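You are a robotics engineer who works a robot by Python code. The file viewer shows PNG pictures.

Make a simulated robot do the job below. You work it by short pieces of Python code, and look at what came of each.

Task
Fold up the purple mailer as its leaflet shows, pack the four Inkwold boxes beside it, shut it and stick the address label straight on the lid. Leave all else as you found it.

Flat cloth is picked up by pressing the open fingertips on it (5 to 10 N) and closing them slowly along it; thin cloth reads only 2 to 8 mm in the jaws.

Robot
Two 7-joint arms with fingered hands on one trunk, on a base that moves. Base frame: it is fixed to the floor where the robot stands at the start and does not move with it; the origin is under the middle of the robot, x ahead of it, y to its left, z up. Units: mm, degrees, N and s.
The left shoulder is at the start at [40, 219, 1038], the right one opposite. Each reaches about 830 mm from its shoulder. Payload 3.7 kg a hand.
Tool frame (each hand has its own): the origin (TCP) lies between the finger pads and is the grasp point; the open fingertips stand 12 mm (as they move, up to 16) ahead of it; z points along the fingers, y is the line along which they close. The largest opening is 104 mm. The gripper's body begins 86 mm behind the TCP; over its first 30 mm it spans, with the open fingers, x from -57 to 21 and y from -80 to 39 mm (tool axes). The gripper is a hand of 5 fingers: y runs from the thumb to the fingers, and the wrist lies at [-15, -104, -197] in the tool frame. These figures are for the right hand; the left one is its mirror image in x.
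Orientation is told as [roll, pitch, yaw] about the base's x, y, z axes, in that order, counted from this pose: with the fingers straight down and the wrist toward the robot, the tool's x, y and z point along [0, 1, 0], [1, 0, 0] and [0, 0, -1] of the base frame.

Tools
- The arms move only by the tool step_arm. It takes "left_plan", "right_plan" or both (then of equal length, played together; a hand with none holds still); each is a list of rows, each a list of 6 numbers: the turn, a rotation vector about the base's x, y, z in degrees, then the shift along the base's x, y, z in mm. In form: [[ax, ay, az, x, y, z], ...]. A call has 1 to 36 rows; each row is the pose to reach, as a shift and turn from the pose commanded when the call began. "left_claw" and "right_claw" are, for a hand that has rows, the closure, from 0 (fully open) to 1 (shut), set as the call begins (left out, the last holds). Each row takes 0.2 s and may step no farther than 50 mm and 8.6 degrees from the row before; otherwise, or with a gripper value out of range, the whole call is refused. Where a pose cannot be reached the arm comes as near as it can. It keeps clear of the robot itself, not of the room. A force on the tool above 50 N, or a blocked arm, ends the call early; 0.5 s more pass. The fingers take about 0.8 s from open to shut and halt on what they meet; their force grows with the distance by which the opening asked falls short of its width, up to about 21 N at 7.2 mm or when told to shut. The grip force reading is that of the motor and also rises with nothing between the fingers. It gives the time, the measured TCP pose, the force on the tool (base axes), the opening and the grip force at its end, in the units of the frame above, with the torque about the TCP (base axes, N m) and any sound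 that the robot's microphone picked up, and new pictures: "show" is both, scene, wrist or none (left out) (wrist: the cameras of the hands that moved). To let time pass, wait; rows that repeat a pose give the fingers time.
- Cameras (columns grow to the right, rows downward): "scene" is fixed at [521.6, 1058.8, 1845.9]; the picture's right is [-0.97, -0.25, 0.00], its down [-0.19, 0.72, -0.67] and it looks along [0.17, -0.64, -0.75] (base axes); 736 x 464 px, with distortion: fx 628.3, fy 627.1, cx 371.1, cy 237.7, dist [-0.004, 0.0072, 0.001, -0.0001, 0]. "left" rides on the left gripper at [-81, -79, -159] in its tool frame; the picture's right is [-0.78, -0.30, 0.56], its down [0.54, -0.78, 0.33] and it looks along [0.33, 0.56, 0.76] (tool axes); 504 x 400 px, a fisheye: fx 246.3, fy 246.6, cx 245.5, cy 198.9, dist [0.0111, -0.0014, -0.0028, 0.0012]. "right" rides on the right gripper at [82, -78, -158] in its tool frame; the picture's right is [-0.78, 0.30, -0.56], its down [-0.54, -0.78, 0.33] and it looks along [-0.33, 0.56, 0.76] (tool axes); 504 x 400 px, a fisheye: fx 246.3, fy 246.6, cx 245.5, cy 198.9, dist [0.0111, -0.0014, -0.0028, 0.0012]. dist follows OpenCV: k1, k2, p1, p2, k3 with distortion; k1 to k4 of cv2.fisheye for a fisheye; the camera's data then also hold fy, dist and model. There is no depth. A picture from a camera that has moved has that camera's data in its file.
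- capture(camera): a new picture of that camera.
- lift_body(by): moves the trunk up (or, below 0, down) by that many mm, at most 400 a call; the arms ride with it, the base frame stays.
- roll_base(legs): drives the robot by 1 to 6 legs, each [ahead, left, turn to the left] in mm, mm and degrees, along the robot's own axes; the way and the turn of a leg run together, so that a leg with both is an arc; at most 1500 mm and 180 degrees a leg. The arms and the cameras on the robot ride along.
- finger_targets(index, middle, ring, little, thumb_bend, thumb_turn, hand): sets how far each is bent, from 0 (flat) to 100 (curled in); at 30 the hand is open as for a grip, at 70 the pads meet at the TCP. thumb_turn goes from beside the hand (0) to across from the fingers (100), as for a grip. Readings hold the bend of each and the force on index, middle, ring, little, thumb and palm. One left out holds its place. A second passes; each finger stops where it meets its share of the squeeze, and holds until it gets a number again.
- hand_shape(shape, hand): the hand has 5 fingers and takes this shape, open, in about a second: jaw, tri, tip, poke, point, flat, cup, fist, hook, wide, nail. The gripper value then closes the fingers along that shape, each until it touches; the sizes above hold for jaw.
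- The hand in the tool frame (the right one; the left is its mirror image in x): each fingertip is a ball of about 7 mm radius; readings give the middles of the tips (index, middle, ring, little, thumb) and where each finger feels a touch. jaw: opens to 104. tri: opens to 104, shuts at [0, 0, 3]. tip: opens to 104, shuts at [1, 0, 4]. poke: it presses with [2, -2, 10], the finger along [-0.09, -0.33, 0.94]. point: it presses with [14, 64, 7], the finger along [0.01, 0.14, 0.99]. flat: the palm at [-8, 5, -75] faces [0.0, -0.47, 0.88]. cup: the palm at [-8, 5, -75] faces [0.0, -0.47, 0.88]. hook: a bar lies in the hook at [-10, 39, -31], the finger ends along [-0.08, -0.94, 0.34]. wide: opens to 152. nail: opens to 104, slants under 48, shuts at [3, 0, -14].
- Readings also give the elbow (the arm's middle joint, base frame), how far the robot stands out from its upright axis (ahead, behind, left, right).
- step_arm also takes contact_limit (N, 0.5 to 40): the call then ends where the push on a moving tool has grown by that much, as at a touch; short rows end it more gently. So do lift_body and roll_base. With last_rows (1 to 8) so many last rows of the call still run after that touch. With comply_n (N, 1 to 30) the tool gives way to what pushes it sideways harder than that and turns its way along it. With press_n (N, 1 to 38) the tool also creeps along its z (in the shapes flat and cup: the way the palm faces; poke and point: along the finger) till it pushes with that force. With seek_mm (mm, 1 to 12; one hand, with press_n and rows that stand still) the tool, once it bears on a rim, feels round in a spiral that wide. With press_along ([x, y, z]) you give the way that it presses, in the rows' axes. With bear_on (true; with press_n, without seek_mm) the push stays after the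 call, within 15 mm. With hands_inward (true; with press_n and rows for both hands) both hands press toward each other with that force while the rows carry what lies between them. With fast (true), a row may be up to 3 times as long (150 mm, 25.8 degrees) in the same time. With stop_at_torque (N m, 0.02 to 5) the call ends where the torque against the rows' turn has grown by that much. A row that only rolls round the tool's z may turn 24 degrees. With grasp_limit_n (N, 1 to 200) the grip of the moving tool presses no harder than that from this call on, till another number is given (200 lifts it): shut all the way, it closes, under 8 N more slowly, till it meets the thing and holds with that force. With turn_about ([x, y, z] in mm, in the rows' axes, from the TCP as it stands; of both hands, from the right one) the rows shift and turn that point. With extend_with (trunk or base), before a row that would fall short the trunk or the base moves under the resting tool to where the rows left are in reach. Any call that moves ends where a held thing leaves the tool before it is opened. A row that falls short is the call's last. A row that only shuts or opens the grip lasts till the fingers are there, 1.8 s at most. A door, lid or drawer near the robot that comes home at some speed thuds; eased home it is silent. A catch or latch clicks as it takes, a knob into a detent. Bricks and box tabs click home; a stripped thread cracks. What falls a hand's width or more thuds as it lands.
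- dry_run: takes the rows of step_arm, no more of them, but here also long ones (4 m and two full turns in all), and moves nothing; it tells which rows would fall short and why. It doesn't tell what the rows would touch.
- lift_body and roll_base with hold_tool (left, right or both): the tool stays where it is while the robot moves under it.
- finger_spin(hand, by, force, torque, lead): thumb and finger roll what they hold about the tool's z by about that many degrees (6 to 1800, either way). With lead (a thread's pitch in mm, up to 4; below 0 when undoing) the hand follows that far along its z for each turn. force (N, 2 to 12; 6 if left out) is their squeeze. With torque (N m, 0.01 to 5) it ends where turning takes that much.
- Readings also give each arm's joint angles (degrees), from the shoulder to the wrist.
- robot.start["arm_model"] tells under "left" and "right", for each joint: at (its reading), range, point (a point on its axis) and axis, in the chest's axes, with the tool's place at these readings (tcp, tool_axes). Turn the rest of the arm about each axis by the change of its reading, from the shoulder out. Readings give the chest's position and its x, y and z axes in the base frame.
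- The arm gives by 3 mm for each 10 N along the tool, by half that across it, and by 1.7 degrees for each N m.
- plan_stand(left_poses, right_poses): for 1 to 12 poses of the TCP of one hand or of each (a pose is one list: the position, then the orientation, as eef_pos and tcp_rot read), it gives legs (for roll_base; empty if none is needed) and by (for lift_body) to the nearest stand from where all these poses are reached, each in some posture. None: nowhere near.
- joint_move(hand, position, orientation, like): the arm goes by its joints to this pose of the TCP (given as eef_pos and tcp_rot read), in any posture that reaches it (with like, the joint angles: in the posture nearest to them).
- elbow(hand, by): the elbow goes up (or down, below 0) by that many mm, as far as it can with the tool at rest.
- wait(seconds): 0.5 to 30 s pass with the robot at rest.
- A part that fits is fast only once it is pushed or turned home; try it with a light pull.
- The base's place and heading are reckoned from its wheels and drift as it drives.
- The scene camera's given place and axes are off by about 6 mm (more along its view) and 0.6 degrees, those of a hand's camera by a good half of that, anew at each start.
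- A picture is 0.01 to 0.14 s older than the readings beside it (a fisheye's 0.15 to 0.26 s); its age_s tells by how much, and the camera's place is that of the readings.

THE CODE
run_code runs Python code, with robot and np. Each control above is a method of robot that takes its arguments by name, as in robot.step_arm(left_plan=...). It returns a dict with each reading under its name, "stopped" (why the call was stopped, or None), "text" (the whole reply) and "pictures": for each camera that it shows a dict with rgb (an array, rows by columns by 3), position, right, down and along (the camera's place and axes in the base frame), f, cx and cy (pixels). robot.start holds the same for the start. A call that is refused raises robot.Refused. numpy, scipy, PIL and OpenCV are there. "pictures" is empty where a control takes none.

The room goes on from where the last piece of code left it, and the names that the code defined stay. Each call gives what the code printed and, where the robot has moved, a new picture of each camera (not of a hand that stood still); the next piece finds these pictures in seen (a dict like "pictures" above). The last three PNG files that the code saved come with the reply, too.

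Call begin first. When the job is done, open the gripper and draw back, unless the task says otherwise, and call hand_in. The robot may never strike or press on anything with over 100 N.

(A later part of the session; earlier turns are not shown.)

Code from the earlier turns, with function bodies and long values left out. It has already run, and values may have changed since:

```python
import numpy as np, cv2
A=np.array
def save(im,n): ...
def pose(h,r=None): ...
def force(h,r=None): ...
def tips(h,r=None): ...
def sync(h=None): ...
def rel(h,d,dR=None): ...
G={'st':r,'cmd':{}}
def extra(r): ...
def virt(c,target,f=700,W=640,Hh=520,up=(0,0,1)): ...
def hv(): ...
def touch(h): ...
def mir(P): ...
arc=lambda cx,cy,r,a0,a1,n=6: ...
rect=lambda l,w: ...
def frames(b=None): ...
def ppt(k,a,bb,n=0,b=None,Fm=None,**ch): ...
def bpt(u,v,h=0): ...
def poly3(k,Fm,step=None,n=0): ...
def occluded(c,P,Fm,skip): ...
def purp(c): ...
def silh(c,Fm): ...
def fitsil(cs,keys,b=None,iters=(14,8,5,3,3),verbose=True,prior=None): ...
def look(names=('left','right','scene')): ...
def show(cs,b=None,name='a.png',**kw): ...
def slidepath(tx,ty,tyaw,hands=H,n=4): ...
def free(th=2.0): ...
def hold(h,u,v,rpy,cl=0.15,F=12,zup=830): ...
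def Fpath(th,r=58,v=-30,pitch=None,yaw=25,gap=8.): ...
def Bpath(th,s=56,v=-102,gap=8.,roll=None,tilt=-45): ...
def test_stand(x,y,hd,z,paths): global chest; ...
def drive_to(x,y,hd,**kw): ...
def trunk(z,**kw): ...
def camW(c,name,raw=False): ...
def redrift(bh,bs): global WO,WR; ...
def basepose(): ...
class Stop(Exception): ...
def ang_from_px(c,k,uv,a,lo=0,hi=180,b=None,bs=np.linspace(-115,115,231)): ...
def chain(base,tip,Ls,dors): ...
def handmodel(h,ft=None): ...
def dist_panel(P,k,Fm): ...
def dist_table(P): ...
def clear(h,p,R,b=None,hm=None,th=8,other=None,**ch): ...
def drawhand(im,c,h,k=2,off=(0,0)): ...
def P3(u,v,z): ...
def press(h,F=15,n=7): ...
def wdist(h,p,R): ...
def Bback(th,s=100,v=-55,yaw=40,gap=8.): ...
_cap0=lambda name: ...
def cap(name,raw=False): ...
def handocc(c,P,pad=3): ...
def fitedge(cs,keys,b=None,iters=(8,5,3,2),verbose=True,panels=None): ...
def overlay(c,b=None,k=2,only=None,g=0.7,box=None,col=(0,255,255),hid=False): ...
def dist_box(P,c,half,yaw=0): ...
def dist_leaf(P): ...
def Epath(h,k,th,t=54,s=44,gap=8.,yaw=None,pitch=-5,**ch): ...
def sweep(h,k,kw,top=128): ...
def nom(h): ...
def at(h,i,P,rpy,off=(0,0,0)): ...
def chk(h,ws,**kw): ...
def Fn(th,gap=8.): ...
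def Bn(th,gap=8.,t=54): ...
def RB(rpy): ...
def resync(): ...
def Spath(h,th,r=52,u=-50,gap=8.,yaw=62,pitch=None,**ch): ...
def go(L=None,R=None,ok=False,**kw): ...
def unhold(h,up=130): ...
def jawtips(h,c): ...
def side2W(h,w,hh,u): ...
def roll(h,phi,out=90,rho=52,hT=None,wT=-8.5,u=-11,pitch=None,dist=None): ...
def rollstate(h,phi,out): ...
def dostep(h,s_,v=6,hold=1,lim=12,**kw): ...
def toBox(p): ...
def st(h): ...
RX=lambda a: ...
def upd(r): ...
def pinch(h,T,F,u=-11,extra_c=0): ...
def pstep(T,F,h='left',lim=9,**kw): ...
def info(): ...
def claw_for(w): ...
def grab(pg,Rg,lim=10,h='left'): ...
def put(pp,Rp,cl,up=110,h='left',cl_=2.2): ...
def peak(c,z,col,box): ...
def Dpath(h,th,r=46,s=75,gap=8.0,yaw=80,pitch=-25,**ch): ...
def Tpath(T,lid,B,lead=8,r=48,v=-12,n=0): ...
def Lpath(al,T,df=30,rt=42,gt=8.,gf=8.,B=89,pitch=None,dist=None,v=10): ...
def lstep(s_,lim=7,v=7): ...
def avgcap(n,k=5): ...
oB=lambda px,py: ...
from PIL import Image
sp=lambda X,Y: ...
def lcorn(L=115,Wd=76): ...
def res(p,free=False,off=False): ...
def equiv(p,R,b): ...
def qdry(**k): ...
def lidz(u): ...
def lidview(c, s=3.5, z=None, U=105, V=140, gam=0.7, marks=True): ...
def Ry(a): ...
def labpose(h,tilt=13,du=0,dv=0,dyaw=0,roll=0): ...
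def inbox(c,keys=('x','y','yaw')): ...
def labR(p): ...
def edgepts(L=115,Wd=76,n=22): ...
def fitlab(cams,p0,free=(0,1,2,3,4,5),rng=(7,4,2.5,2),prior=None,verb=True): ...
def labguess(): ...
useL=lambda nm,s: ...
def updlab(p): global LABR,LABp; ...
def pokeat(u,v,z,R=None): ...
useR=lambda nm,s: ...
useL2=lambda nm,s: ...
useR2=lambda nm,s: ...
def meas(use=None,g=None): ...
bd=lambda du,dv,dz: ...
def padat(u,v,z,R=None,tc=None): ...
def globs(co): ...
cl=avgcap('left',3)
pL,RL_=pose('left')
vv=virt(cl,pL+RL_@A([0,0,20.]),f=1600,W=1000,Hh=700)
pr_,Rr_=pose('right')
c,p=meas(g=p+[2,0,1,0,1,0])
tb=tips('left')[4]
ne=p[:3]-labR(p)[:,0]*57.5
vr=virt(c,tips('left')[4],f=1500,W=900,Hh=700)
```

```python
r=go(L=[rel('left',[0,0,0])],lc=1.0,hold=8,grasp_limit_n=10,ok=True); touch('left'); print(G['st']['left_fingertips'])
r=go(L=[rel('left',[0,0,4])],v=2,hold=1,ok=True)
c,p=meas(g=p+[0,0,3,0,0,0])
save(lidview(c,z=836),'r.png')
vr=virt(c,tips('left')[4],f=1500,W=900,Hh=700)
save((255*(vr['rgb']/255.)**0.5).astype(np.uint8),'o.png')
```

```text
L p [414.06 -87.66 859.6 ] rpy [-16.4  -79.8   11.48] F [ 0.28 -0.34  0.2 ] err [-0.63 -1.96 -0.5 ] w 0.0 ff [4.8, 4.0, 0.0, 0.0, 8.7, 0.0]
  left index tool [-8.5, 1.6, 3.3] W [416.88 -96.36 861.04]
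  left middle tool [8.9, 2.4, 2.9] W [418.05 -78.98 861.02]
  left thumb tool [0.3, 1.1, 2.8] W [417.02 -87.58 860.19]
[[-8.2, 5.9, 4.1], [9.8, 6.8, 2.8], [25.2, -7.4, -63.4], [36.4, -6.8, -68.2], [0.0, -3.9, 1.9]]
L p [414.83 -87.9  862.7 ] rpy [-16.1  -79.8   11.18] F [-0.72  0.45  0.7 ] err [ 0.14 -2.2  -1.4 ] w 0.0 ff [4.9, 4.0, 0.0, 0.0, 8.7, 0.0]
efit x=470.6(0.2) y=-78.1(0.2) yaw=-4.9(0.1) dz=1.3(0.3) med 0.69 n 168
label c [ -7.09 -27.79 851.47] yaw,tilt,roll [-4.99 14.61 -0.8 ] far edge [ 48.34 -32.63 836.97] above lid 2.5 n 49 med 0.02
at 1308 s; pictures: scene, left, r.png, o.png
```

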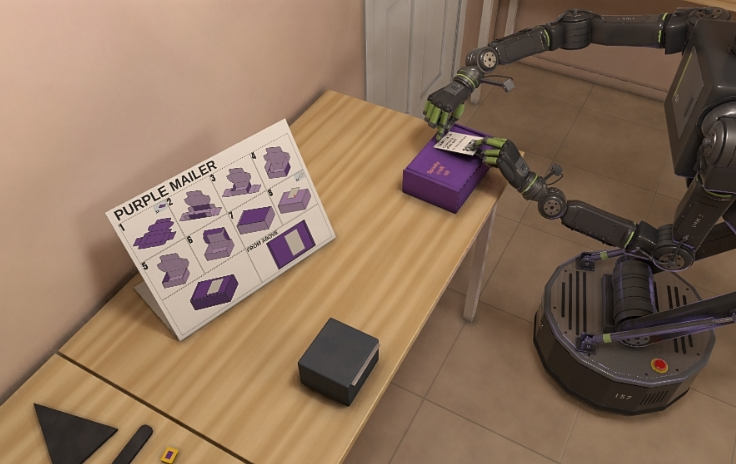

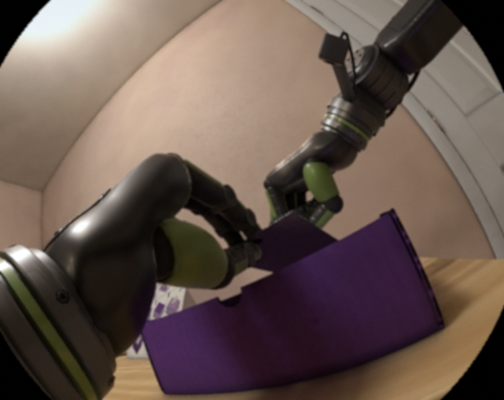

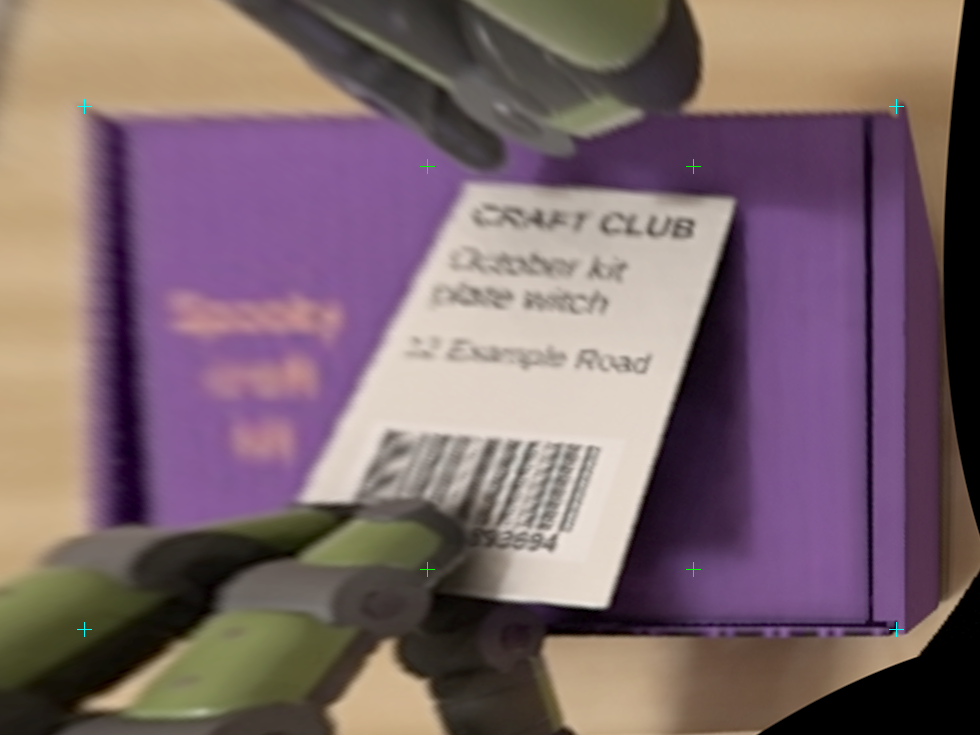

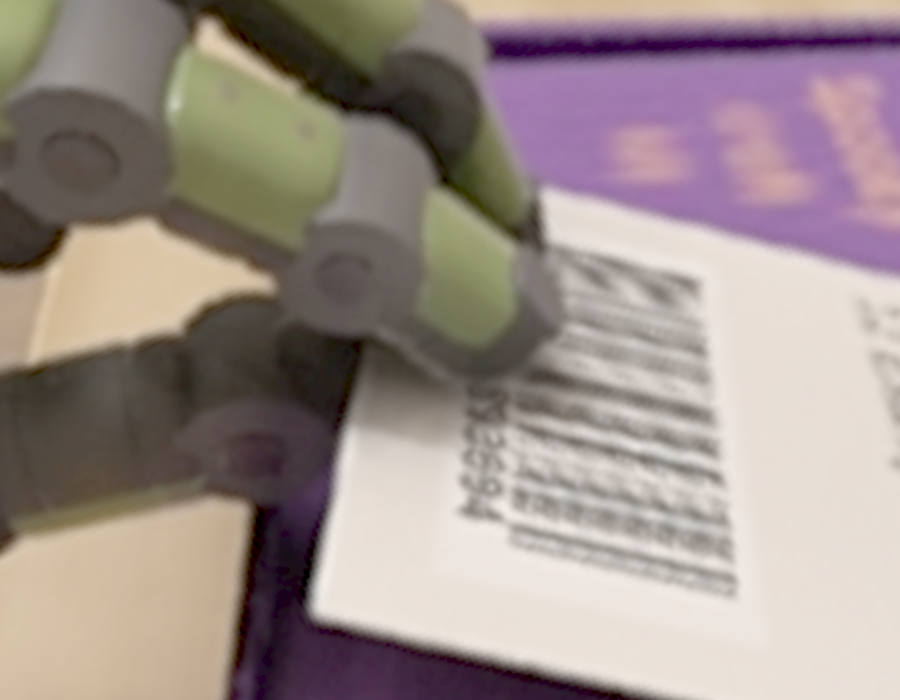

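```python
Rr=RB([0,0,80])
ws=[pokeat(58,-25,872)]
print(clear('right',*ws[0],th=15,other=True))
go(R=ws,v=8,w=4,hold=2)
def meas(use=None,g=None):
    c=avgcap('right',3); cR0,bR0=inbox(c,('x','y','yaw','dz'))
    p=fitlab([(cR0,1,use or useR)],labguess() if g is None else g,rng=(9,6,4,2.5,2)); return c,p
c,p=meas(g=p)
updlab(p); w=labpose(3,tilt=14.5); print(w[0],clear('left',*labpose(0,tilt=14.5),th=8))
sync('left'); pa,Ra=pose('left')
go(L=[(pa+[0,0,3],Ra),(w[0]+[0,0,2],w[1]),w],v=3,w=1.5,hold=2)
c,p=meas()
save(lidview(c,z=836),'r.png')
```

```text
LEAF~little2:8 LEAF~little1:8 LEAF~little3:12
R p [ 527.61 -108.81  883.3 ] rpy [-0.4   0.1  74.68] F [-0.25  0.66  0.7 ] err [0.35 1.83 0.5 ] w 0.0 ff [0.1, 0.1, 0.1, 0.1, 0.0, 0.0]
efit x=469.1(0.2) y=-76.6(0.1) yaw=-4.8(0.1) dz=2.5(0.3) med 0.51 n 257
label c [ -5.75 -27.35 851.42] yaw,tilt,roll [-5.15 14.59 -0.52] far edge [ 49.67 -32.34 836.94] above lid 2.4 n 70 med 0.05
[421.72 -85.1  863.46] F~thumb2:1 lid~thumb2:5 lid~thumb3:7 T~thumb2:5
L p [420.79 -84.37 865.  ] rpy [-15.   -80.2   14.88] F [-0.01 -0.41  0.2 ] err [-0.93  0.73  1.54] w 0.0 ff [4.5, 3.8, 0.0, 0.1, 8.3, 0.0]
efit x=468.6(0.2) y=-76.2(0.1) yaw=-4.9(0.1) dz=3.0(0.3) med 0.5 n 263
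label c [  2.46 -21.3  853.22] yaw,tilt,roll [-0.31 14.82 -0.12] far edge [ 58.05 -21.61 838.51] above lid 3.8 n 70 med 0.03
at 1312 s; pictures: scene, right, left, r.png
```

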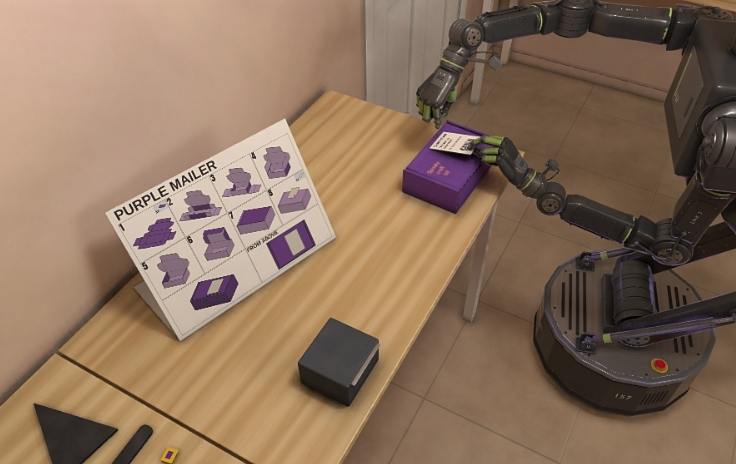

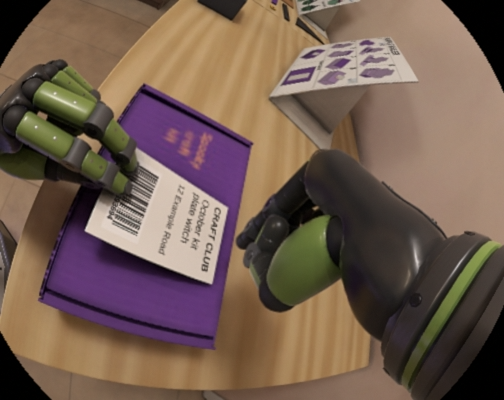

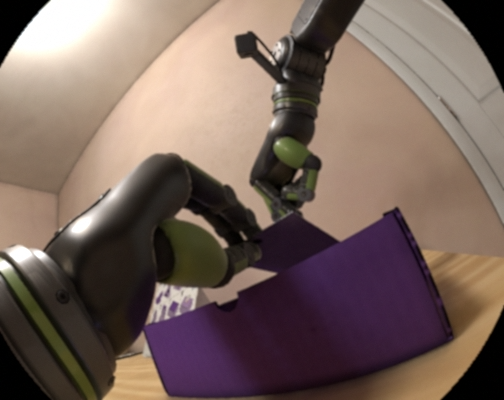

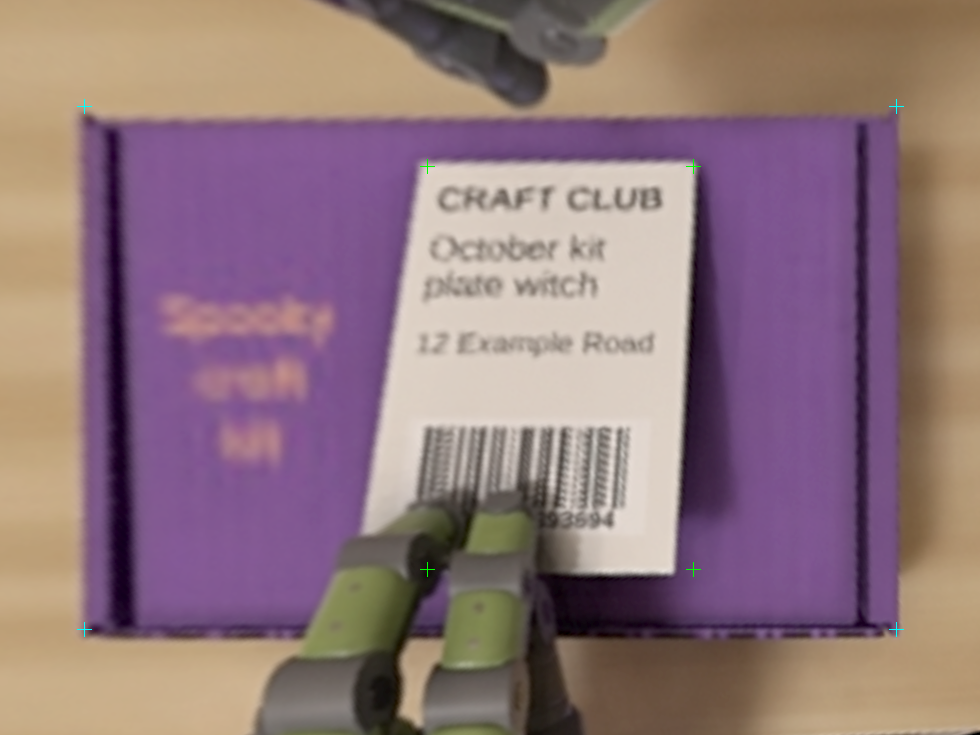

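```python
go(L=[rel('left',bd(0,1.5,0)),rel('left',bd(0,1.5,-3.5))],v=2,hold=2)
c,p=meas()
r=upd(robot.finger_targets(index=60,middle=60,hand='left')); extra(r)
r=upd(robot.wait(seconds=0.8))
c,p=meas(g=p)
save(lidview(c,z=836),'r.png')
```

```text
L p [420.51 -84.02 860.9 ] rpy [-15.3  -80.    15.08] F [ 0.11 -0.49  0.2 ] err [-1.35 -0.42  0.94] w 0.0 ff [4.4, 3.8, 0.0, 0.0, 8.3, 0.0]
efit x=468.6(0.1) y=-76.1(0.1) yaw=-4.9(0.1) dz=2.6(0.3) med 0.5 n 267
label c [  2.07 -20.26 848.58] yaw,tilt,roll [-0.32 14.81 -0.16] far edge [ 57.66 -20.57 833.88] above lid -0.8 n 70 med 0.03
efit x=468.5(0.2) y=-76.1(0.1) yaw=-4.9(0.1) dz=2.8(0.3) med 0.47 n 262
label c [  2.19 -20.93 849.79] yaw,tilt,roll [-1.49 16.61  0.59] far edge [ 57.27 -22.36 833.36] above lid -1.3 n 68 med 0.02
at 1315 s; pictures: scene, left, r.png
```

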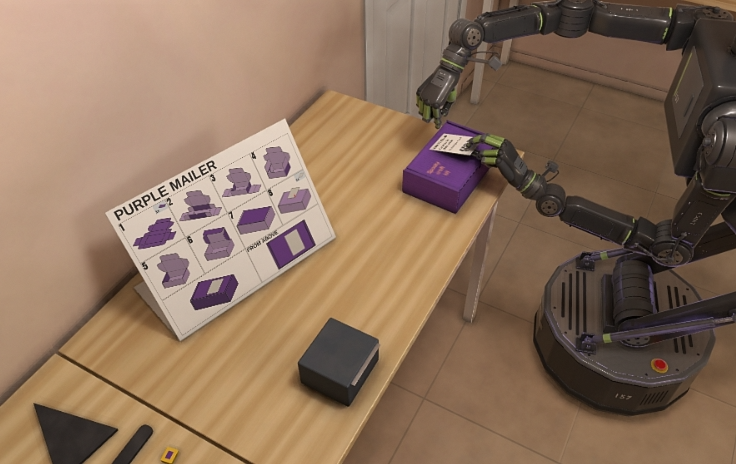

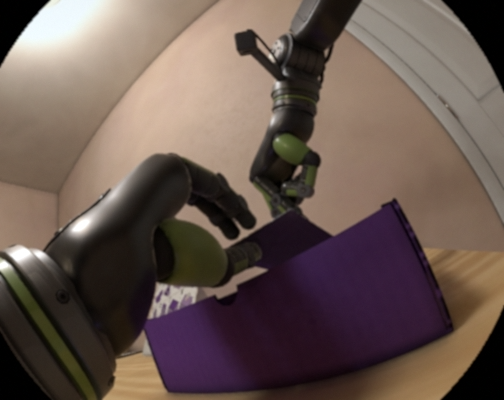

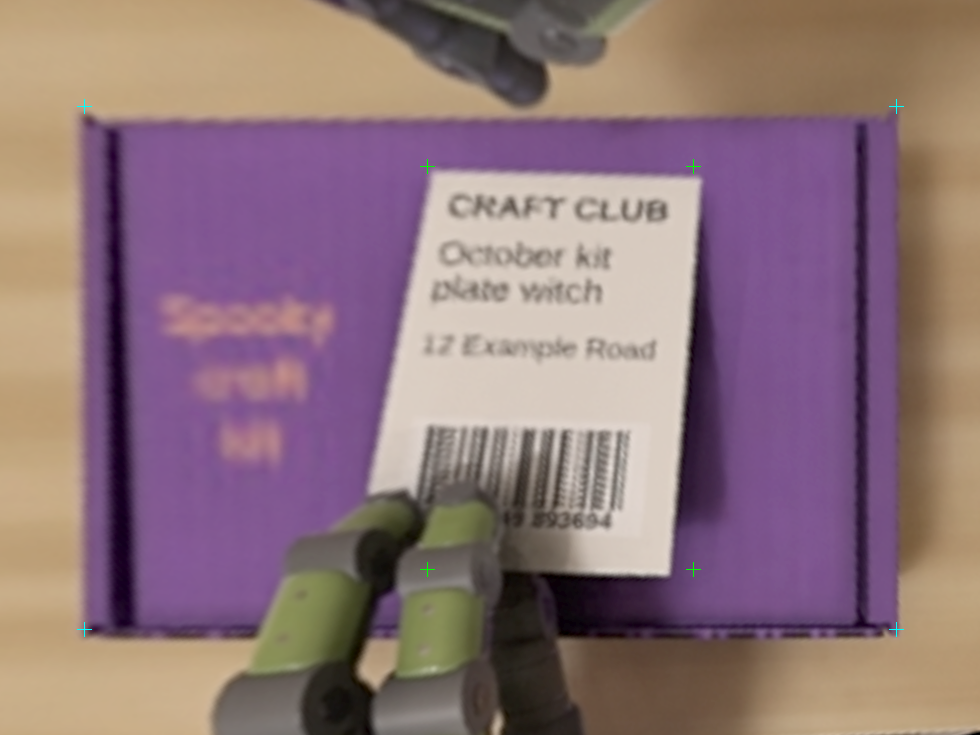

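```python
r=go(L=[rel('left',bd(-1,-3.0,-0.5))],v=2,hold=2,ok=True)
c,p=meas(g=p)
r=go(L=[rel('left',bd(-5,float(np.clip(p[3]*1.8,-3,3)),-1.0))],v=2,hold=2,ok=True)
c,p=meas(g=p)
save(lidview(c,z=836),'r.png')
```

```text
L p [419.68 -85.34 860.4 ] rpy [-15.2  -80.    14.98] F [0.56 0.23 0.  ] err [-0.91  1.16  0.94] w 10.5 ff [0.0, 0.1, 0.1, 0.0, 0.1, 0.0]
efit x=468.6(0.2) y=-76.0(0.1) yaw=-4.9(0.1) dz=2.8(0.3) med 0.5 n 263
label c [  1.91 -22.22 849.63] yaw,tilt,roll [-0.39 16.48  0.61] far edge [ 57.04 -22.6  833.32] above lid -1.4 n 68 med 0.03
L p [414.79 -87.29 861.2 ] rpy [-15.2  -80.    14.88] F [ 0.04 -0.19 -0.5 ] err [-0.75 -0.53  2.74] w 10.5 ff [0.1, 0.0, 0.1, 0.0, 0.0, 0.0]
efit x=468.6(0.2) y=-76.0(0.1) yaw=-4.8(0.1) dz=2.8(0.3) med 0.49 n 264
label c [  1.07 -22.64 848.48] yaw,tilt,roll [-0.01 15.3   0.61] far edge [ 56.53 -22.65 833.31] above lid -1.4 n 69 med 0.03
at 1317 s; pictures: scene, left, r.png
```

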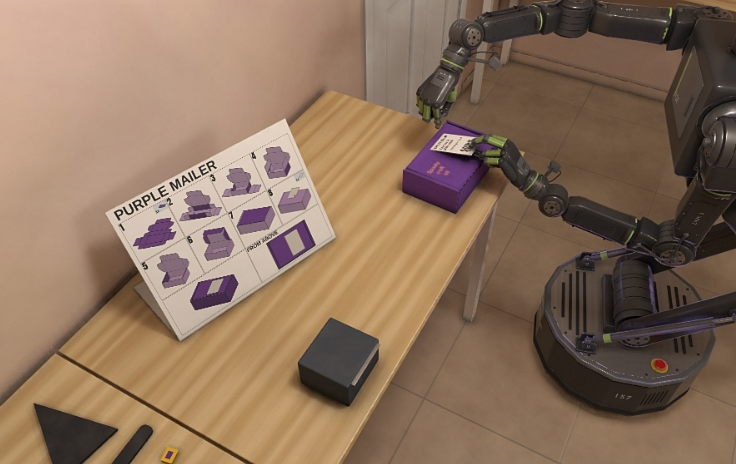

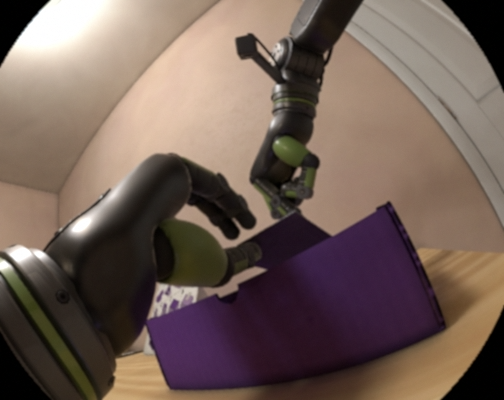

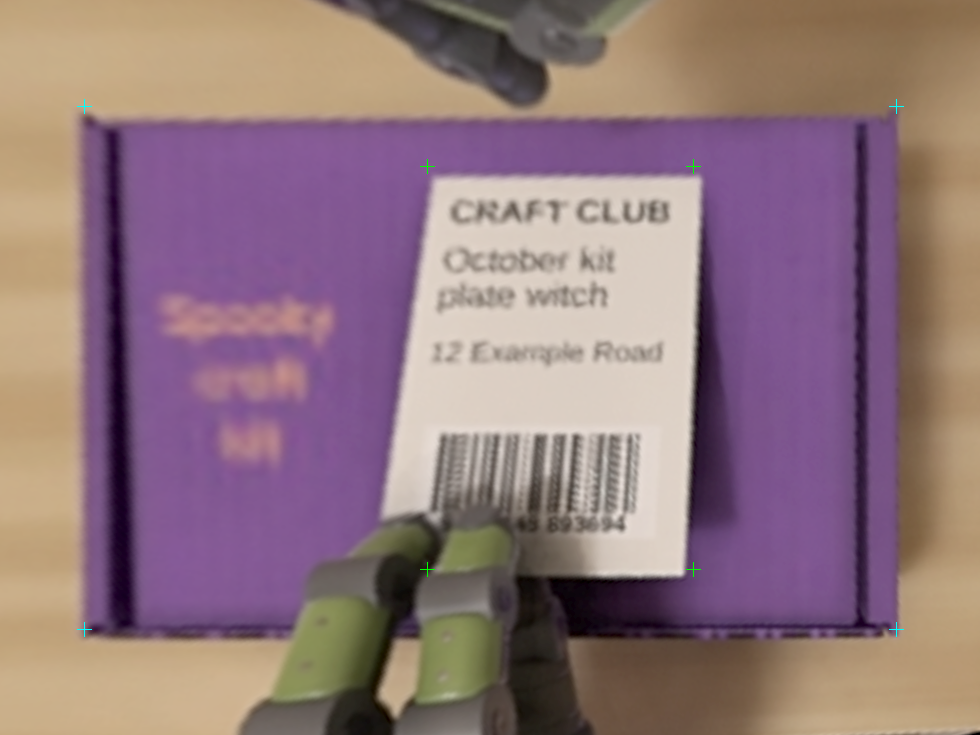

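```python
for k_ in range(7):
    r=go(L=[rel('left',bd(-4,float(np.clip(p[3]*1.5,-1.5,1.5)),-0.7))],v=2,hold=2,ok=True,quiet=True)
    c=avgcap('right',3)
    cR0,bR0=inbox(c,('x','y','yaw','dz'))
    useA=lambda nm,s: nm in('far','right') or (nm=='left' and s>.15) or (nm=='near' and s<.25)
    pn=fitlab([(cR0,1,useA)],p,rng=(9,6,4,2.5,2))
    print(k_,pose('left')[0],force('left'))
    if abs(pn[4]-p[4])>4.5 or abs(pn[5])>3 or pn[4]<6 or abs(pn[3])>1.5 or pn[0]<-3.5: p=pn; break
    p=pn
save(lidview(c,z=836),'r.png')
Image.fromarray(c['rgb']).resize((1008,800),Image.BICUBIC).save('o.png')
```

```text
efit x=468.6(0.1) y=-76.1(0.1) yaw=-4.9(0.1) dz=2.8(0.3) med 0.49 n 270
label c [  0.71 -22.7  847.31] yaw,tilt,roll [ 0.12 14.21  0.63] far edge [ 56.46 -22.59 833.2 ] above lid -1.5 n 68 med 0.04
0 [411.37 -84.9  858.  ] [-0.32 -0.38 -0.8 ]
efit x=468.4(0.2) y=-76.2(0.1) yaw=-4.9(0.1) dz=2.9(0.3) med 0.49 n 267
label c [  0.27 -22.65 846.55] yaw,tilt,roll [ 0.17 13.59  0.73] far edge [ 56.16 -22.48 833.04] above lid -1.6 n 68 med 0.02
1 [407.22 -85.14 858.2 ] [0.78 0.18 0.1 ]
efit x=468.5(0.2) y=-76.2(0.1) yaw=-4.9(0.1) dz=2.9(0.3) med 0.49 n 267
label c [  1.74 -22.1  840.71] yaw,tilt,roll [-1.14  7.58  0.91] far edge [ 58.73 -23.24 833.13] above lid -1.6 n 68 med 0.03
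2 [403.11 -85.57 857.1 ] [-0.31  0.03  0.4 ]
at 1320 s; pictures: scene, left, r.png, o.png
```

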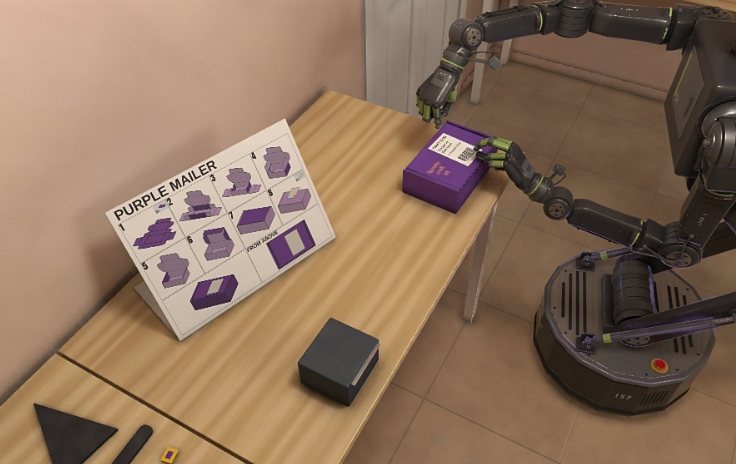

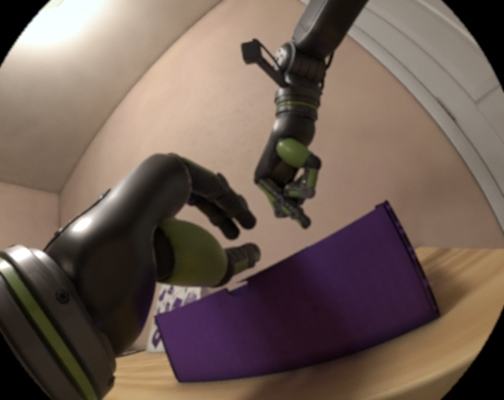

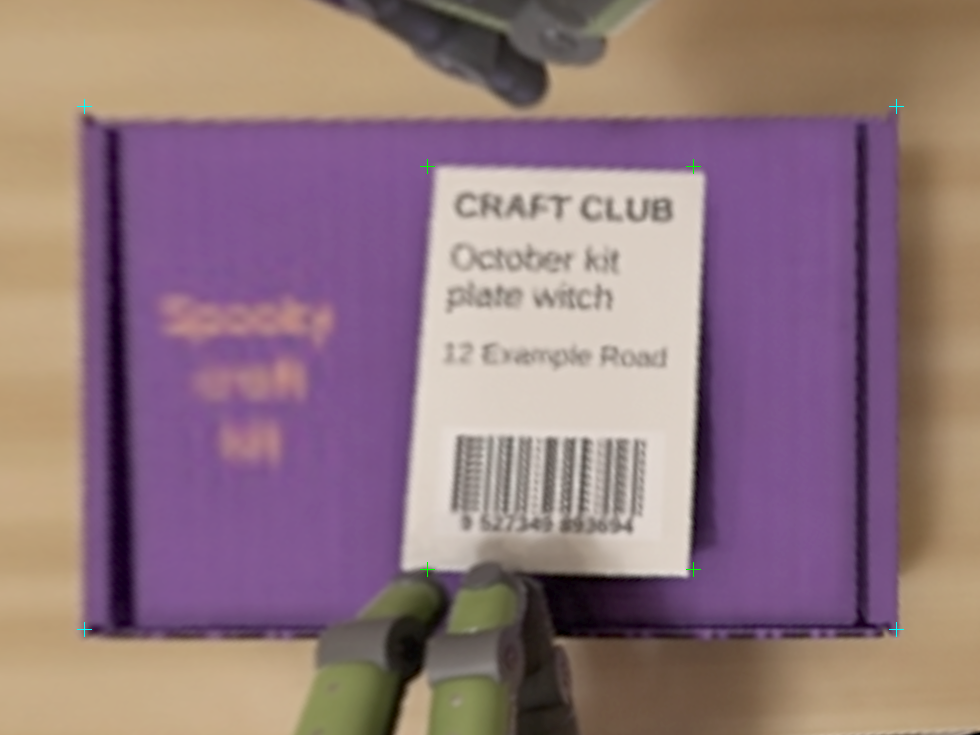

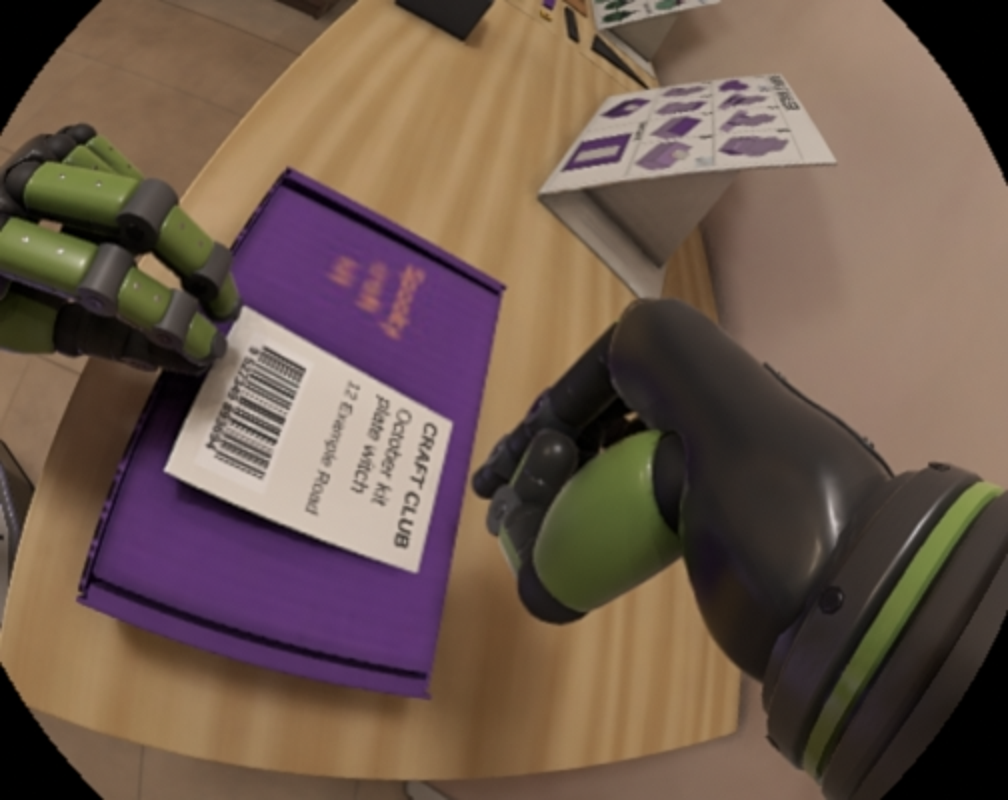

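```python
r=go(L=[rel('left',bd(-25,0,6)),rel('left',bd(-70,30,40))],v=12,hold=1,ok=True)
c=avgcap('right',4)
cR0,bR0=inbox(c,('x','y','yaw','dz'))
useAll=lambda nm,s: True
p=fitlab([(cR0,1,useAll)],A([1,-22.5,833,-1,-1,0.5]),rng=(9,6,4,2.5,2))
save(lidview(c,z=835),'r.png')
Image.fromarray(c['rgb']).resize((1008,800),Image.BICUBIC).save('o.png')
```

```text
L p [335.95 -49.32 898.3 ] rpy [-15.1  -79.9   14.88] F [-0.26 -0.67 -0.1 ] err [-0.66 -0.23  1.94] w 10.5 ff [0.0, 0.0, 0.0, 0.0, 0.0, 0.0]
efit x=468.5(0.1) y=-76.3(0.1) yaw=-4.8(0.1) dz=2.9(0.3) med 0.47 n 289
label c [  3.68 -20.47 830.82] yaw,tilt,roll [-2.88 -1.37  1.49] far edge [ 61.09 -23.35 832.2 ] above lid -2.6 n 88 med 0.04
at 1323 s; pictures: scene, left, r.png, o.png
```

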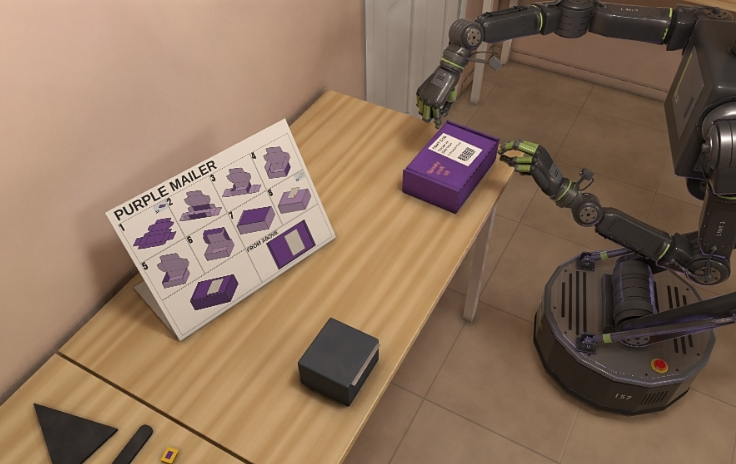

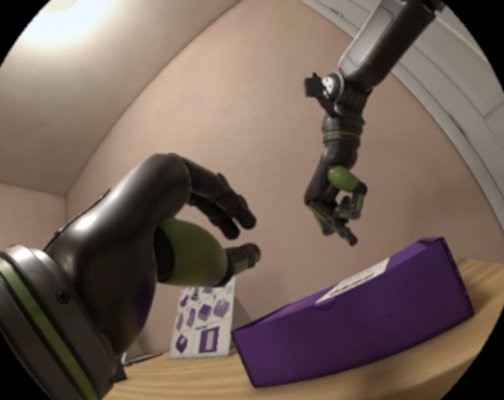

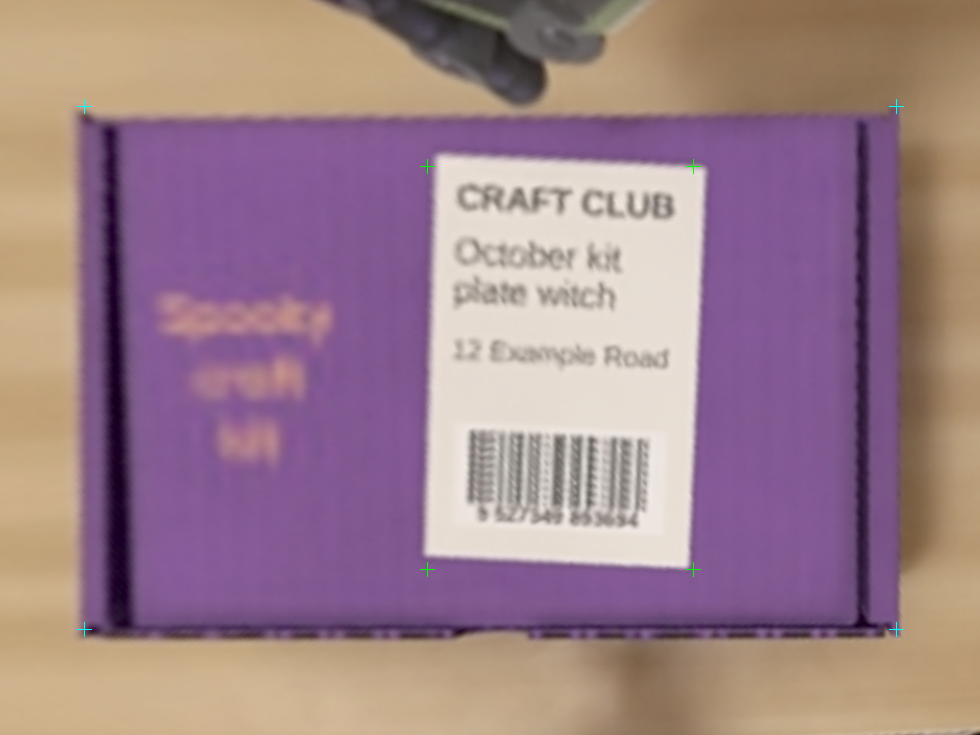

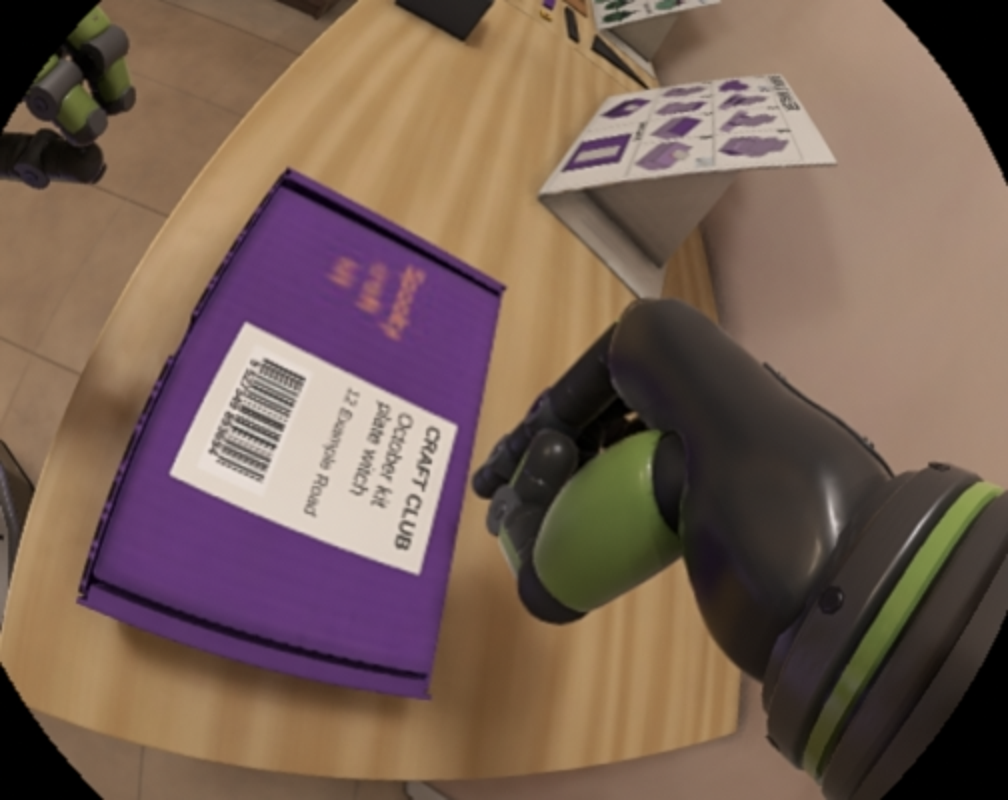

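```python
tipc=A([2.5,1.0,3.0]); Rr2=RB([0,-25,80])
ws=[padat(54,6,850),padat(54,6,839)]
print(qdry(R=ws+[padat(54,6,832)]), clear('right',*padat(54,6,835),th=12,other=True))
go(R=ws,v=8,w=4,hold=2)
useB=lambda nm,s: (nm=='far' and s>.7) or nm in('right','near') or (nm=='left' and s<.7)
c,p=meas(use=useB,g=p)
go(R=[rel('right',[0,0,0])],hold=12,press_n=1.0,press_along=[0,0,-1]); touch('right')
c,p=meas(use=useB,g=p)
go(R=[rel('right',bd(-2.5,3.5,0))],v=0.7,hold=2,press_n=1.0,press_along=[0,0,-1]); touch('right')
c,p=meas(use=useB,g=p)
save(lidview(c,z=835),'r.png')
```

```text
every row is in reach B~index3:11 lid~index3:-0 LEAF~little2:-2 LEAF~little3:-2 LEAF~little1:-1
R p [528.62 -76.25 849.1 ] rpy [ -0.1  -24.9   74.78] F [-0.14 -0.75 -0.1 ] err [1.85 1.67 0.8 ] w 0.0 ff [0.0, 0.1, 0.0, 0.1, 0.1, 0.1]
efit x=468.8(0.1) y=-78.8(0.2) yaw=-5.0(0.1) dz=3.5(0.2) med 0.54 n 159
label c [  4.1  -19.15 831.59] yaw,tilt,roll [-2.9  -1.97  0.75] far edge [ 61.5  -22.05 833.57] above lid -1.2 n 66 med 0.01
R p [527.5  -75.38 844.9 ] rpy [ -0.1  -24.8   74.78] F [-0.23 -0.77  0.2 ] err [0. 0. 0.] w 0.0 ff [0.7, 0.0, 0.0, 0.0, 0.0, 0.0]
  right index tool [2.0, -0.9, 9.0] W [526.36 -72.   836.35]
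efit x=468.6(0.1) y=-78.6(0.2) yaw=-5.0(0.1) dz=3.9(0.2) med 0.51 n 158
label c [  3.87 -19.35 831.94] yaw,tilt,roll [-3.03 -1.87  0.51] far edge [ 61.26 -22.38 833.82] above lid -1.0 n 66 med 0.01
R p [524.96 -73.29 843.7 ] rpy [ -0.1  -24.8   74.78] F [0.  0.  0.9] err [0. 0. 0.] w 0.0 ff [1.1, 0.0, 0.0, 0.1, 0.0, 0.0]
  right index tool [1.5, -1.8, 7.9] W [523.97 -71.28 835.77]
efit x=468.7(0.1) y=-78.6(0.3) yaw=-4.9(0.1) dz=2.8(0.2) med 0.52 n 152
label c [  3.96 -19.48 831.98] yaw,tilt,roll [-2.98 -1.61  0.54] far edge [ 61.36 -22.47 833.6 ] above lid -1.2 n 66 med 0.02
at 1330 s; pictures: scene, right, r.png
```

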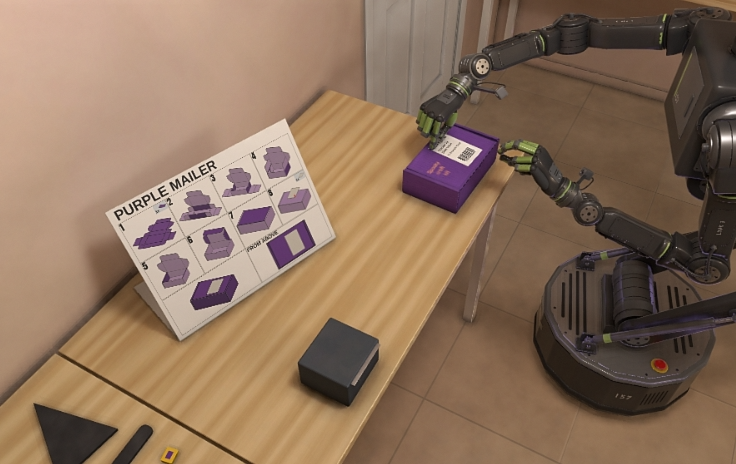

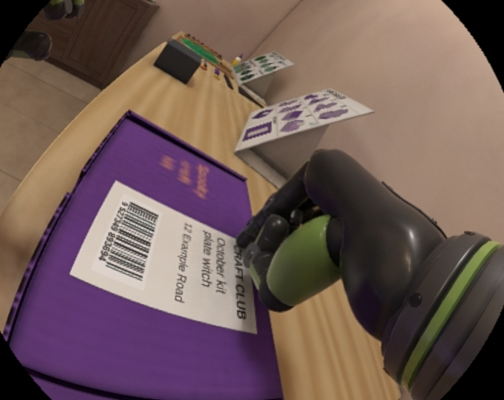

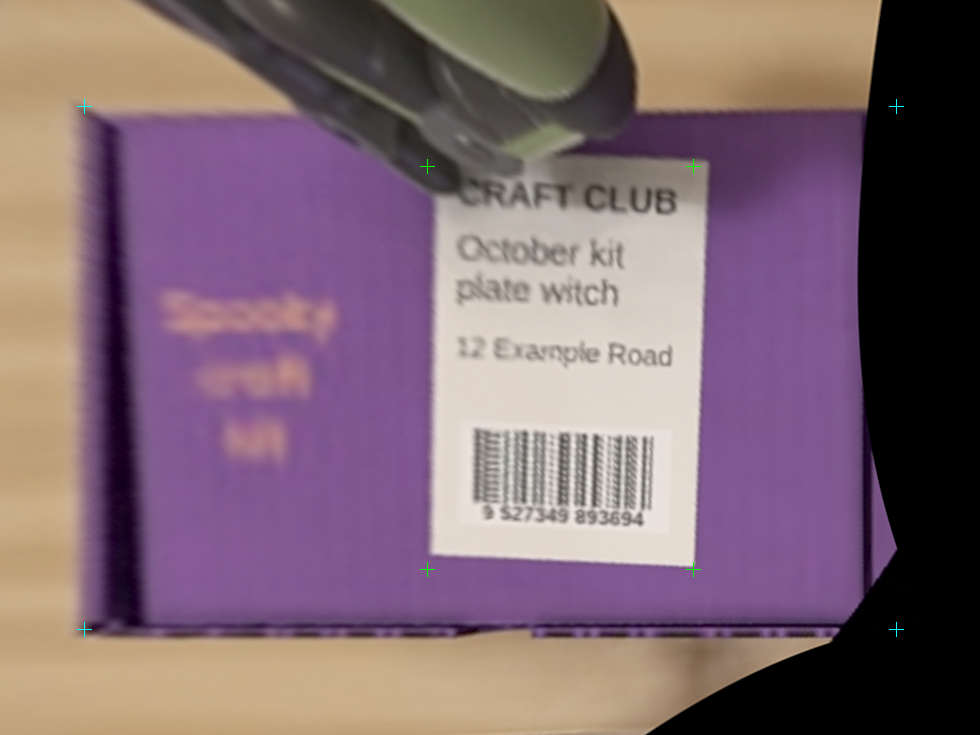

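```python
for k_ in range(3):
    go(R=[rel('right',bd(-4,-0.3,0))],v=1.0,hold=2,press_n=1.0,press_along=[0,0,-1],quiet=True)
    print(pose('right')[0],G['st']['right_mean force'],G['st']['right_finger forces'][0]); touch('right')
    useB=lambda nm,s: (nm=='far' and s>.8) or nm in('right','near') or (nm=='left' and s<.55)
    c,p=meas(use=useB,g=p)
    if p[3]>-0.7: break
save(lidview(c,z=835),'r.png')
```

```text
[520.98 -72.05 845.  ] [0.71, -0.14, 0.71] 1.0
  right index tool [2.7, -1.3, 8.8] W [519.05 -68.92 836.46]
efit x=468.2(0.1) y=-78.0(0.3) yaw=-5.1(0.1) dz=2.4(0.2) med 0.52 n 149
label c [  4.21 -19.41 831.92] yaw,tilt,roll [-2.79 -1.71  0.51] far edge [ 61.62 -22.22 833.64] above lid -1.1 n 60 med 0.01
[516.49 -72.58 843.9 ] [0.53, 0.26, 1.44] 2.0
  right index tool [2.1, -3.7, 6.3] W [514.29 -72.71 836.62]
efit x=468.5(0.1) y=-77.9(0.3) yaw=-4.9(0.1) dz=2.7(0.2) med 0.54 n 155
label c [  4.17 -19.42 831.99] yaw,tilt,roll [-2.97 -1.74  0.46] far edge [ 61.57 -22.39 833.73] above lid -1.0 n 60 med 0.01
[512.5  -71.75 844.6 ] [0.0, -0.39, 1.11] 0.4
  right index tool [2.8, -0.8, 8.7] W [510.58 -68.2  836.36]
efit x=468.3(0.1) y=-78.2(0.2) yaw=-5.0(0.1) dz=2.6(0.2) med 0.37 n 157
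label c [  4.44 -19.53 831.9 ] yaw,tilt,roll [-2.79 -1.62  0.48] far edge [ 61.85 -22.33 833.52] above lid -1.3 n 60 med 0.01
at 1335 s; pictures: scene, right, r.png
```

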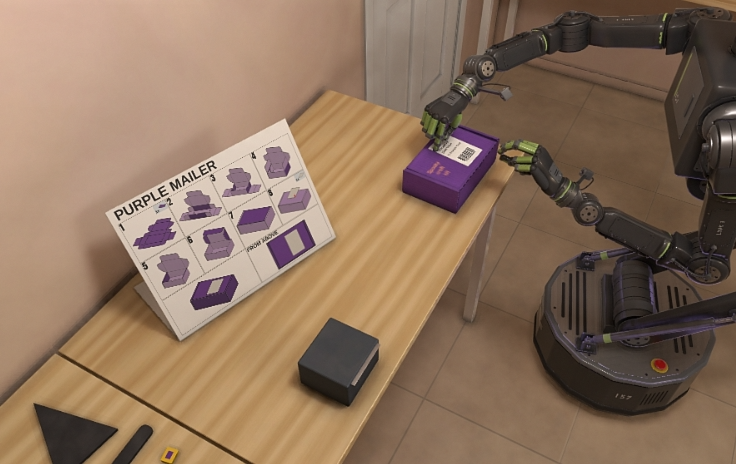

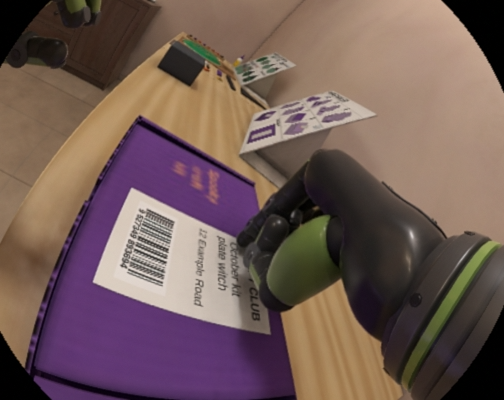

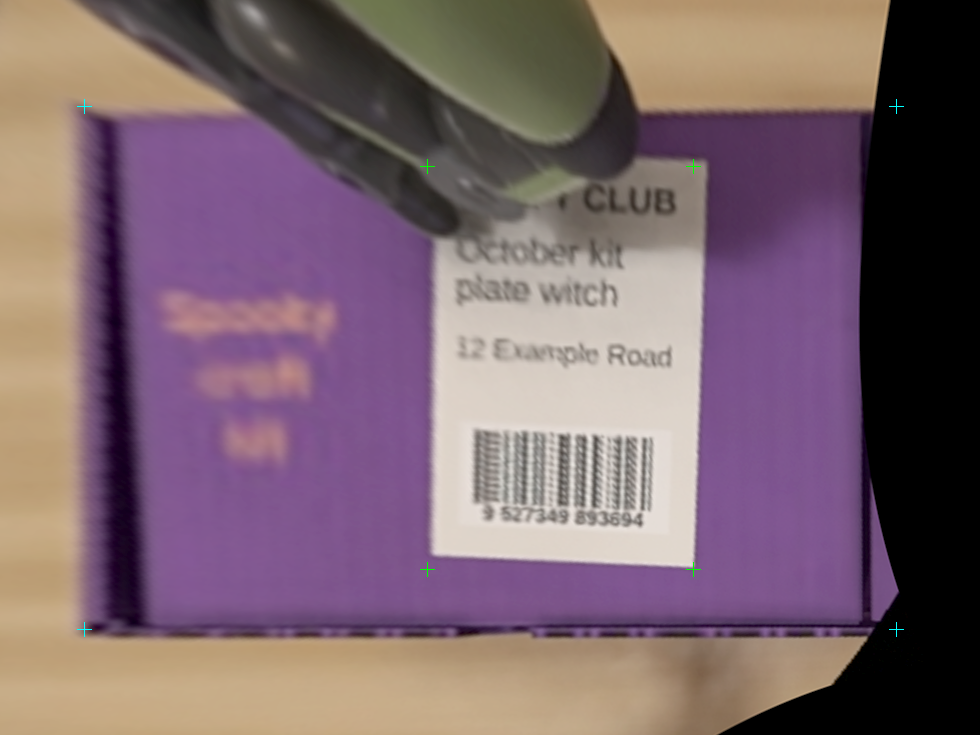

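```python
pr_,Rr_=pose('right'); sync('right')
go(R=[(pr_+[0,0,7],Rr_),padat(69,4,843),padat(69,4,838.5)],v=5,hold=2,ok=True); free()
go(R=[rel('right',[0,0,0])],hold=12,press_n=1.0,press_along=[0,0,-1]); touch('right')
useB=lambda nm,s: (nm=='far' and s>.8) or nm in('right','near') or (nm=='left' and s<.7)
c,p=meas(use=useB,g=p)
save(lidview(c,z=835),'o.png')
for k_ in range(4):
    go(R=[rel('right',bd(-2.5,0,0))],v=1.0,hold=2,press_n=1.0,press_along=[0,0,-1],quiet=True)
    print(pose('right')[0],G['st']['right_mean force'],G['st']['right_finger forces'][0]); touch('right')
    c,p=meas(use=useB,g=p)
    if p[0]<1.2 or p[3]>-0.7: break
save(lidview(c,z=835),'r.png')
```

```text
R p [543.92 -82.98 847.9 ] rpy [  0.3  -25.2   74.58] F [-0.16  0.68 -0.4 ] err [ 2.4  -1.73  0.1 ] w 0.0 ff [0.0, 0.1, 0.0, 0.0, 0.1, 0.0]
R p [543.5  -82.05 844.7 ] rpy [  0.3  -25.2   74.48] F [0.25 0.26 1.6 ] err [0. 0. 0.] w 0.0 ff [1.2, 0.0, 0.0, 0.0, 0.0, 0.1]
  right index tool [1.2, -0.6, 9.2] W [543.2  -78.47 836.13]
efit x=469.4(0.1) y=-79.5(0.1) yaw=-5.0(0.1) dz=2.4(0.2) med 0.43 n 165
label c [  3.37 -19.1  831.76] yaw,tilt,roll [-3.04 -1.93  0.74] far edge [ 60.75 -22.15 833.69] above lid -1.1 n 64 med 0.01
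[539.93 -81.23 843.7 ] [0.06, 0.55, 0.54] 1.1
  right index tool [1.6, -1.8, 9.0] W [538.93 -78.67 834.8 ]
efit x=469.9(0.1) y=-78.0(0.1) yaw=-4.9(0.1) dz=3.1(0.2) med 0.44 n 166
label c [  3.46 -19.09 831.75] yaw,tilt,roll [-3.06 -1.94  0.77] far edge [ 60.85 -22.16 833.7 ] above lid -1.1 n 64 med 0.02
[538.15 -80.62 843.8 ] [0.12, 0.02, 0.64] 0.8
  right index tool [1.3, -3.1, 8.8] W [537.09 -79.35 834.53]
efit x=468.2(0.1) y=-78.2(0.1) yaw=-4.9(0.1) dz=3.0(0.2) med 0.47 n 167
label c [  3.49 -19.09 831.82] yaw,tilt,roll [-3.05 -2.02  0.62] far edge [ 60.87 -22.15 833.84] above lid -0.9 n 64 med 0.01
[536.59 -82.31 845.1 ] [0.94, 0.25, 1.93] 1.9
  right index tool [3.0, -3.3, 7.3] W [533.69 -81.39 837.1 ]
efit x=468.8(0.1) y=-79.0(0.1) yaw=-5.0(0.1) dz=3.4(0.2) med 0.47 n 171
label c [  3.57 -19.14 831.84] yaw,tilt,roll [-3.05 -1.95  0.64] far edge [ 60.95 -22.2  833.79] above lid -1.0 n 64 med 0.01
[532.25 -81.77 844.1 ] [0.4, -0.66, 1.25] 1.0
  right index tool [3.3, -2.4, 7.7] W [529.33 -79.82 836.13]
efit x=468.4(0.1) y=-77.9(0.1) yaw=-5.0(0.1) dz=2.8(0.2) med 0.47 n 172
label c [  3.78 -19.13 831.83] yaw,tilt,roll [-2.95 -1.75  0.54] far edge [ 61.18 -22.08 833.59] above lid -1.2 n 64 med 0.01
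at 1346 s; pictures: scene, right, o.png, r.png
```

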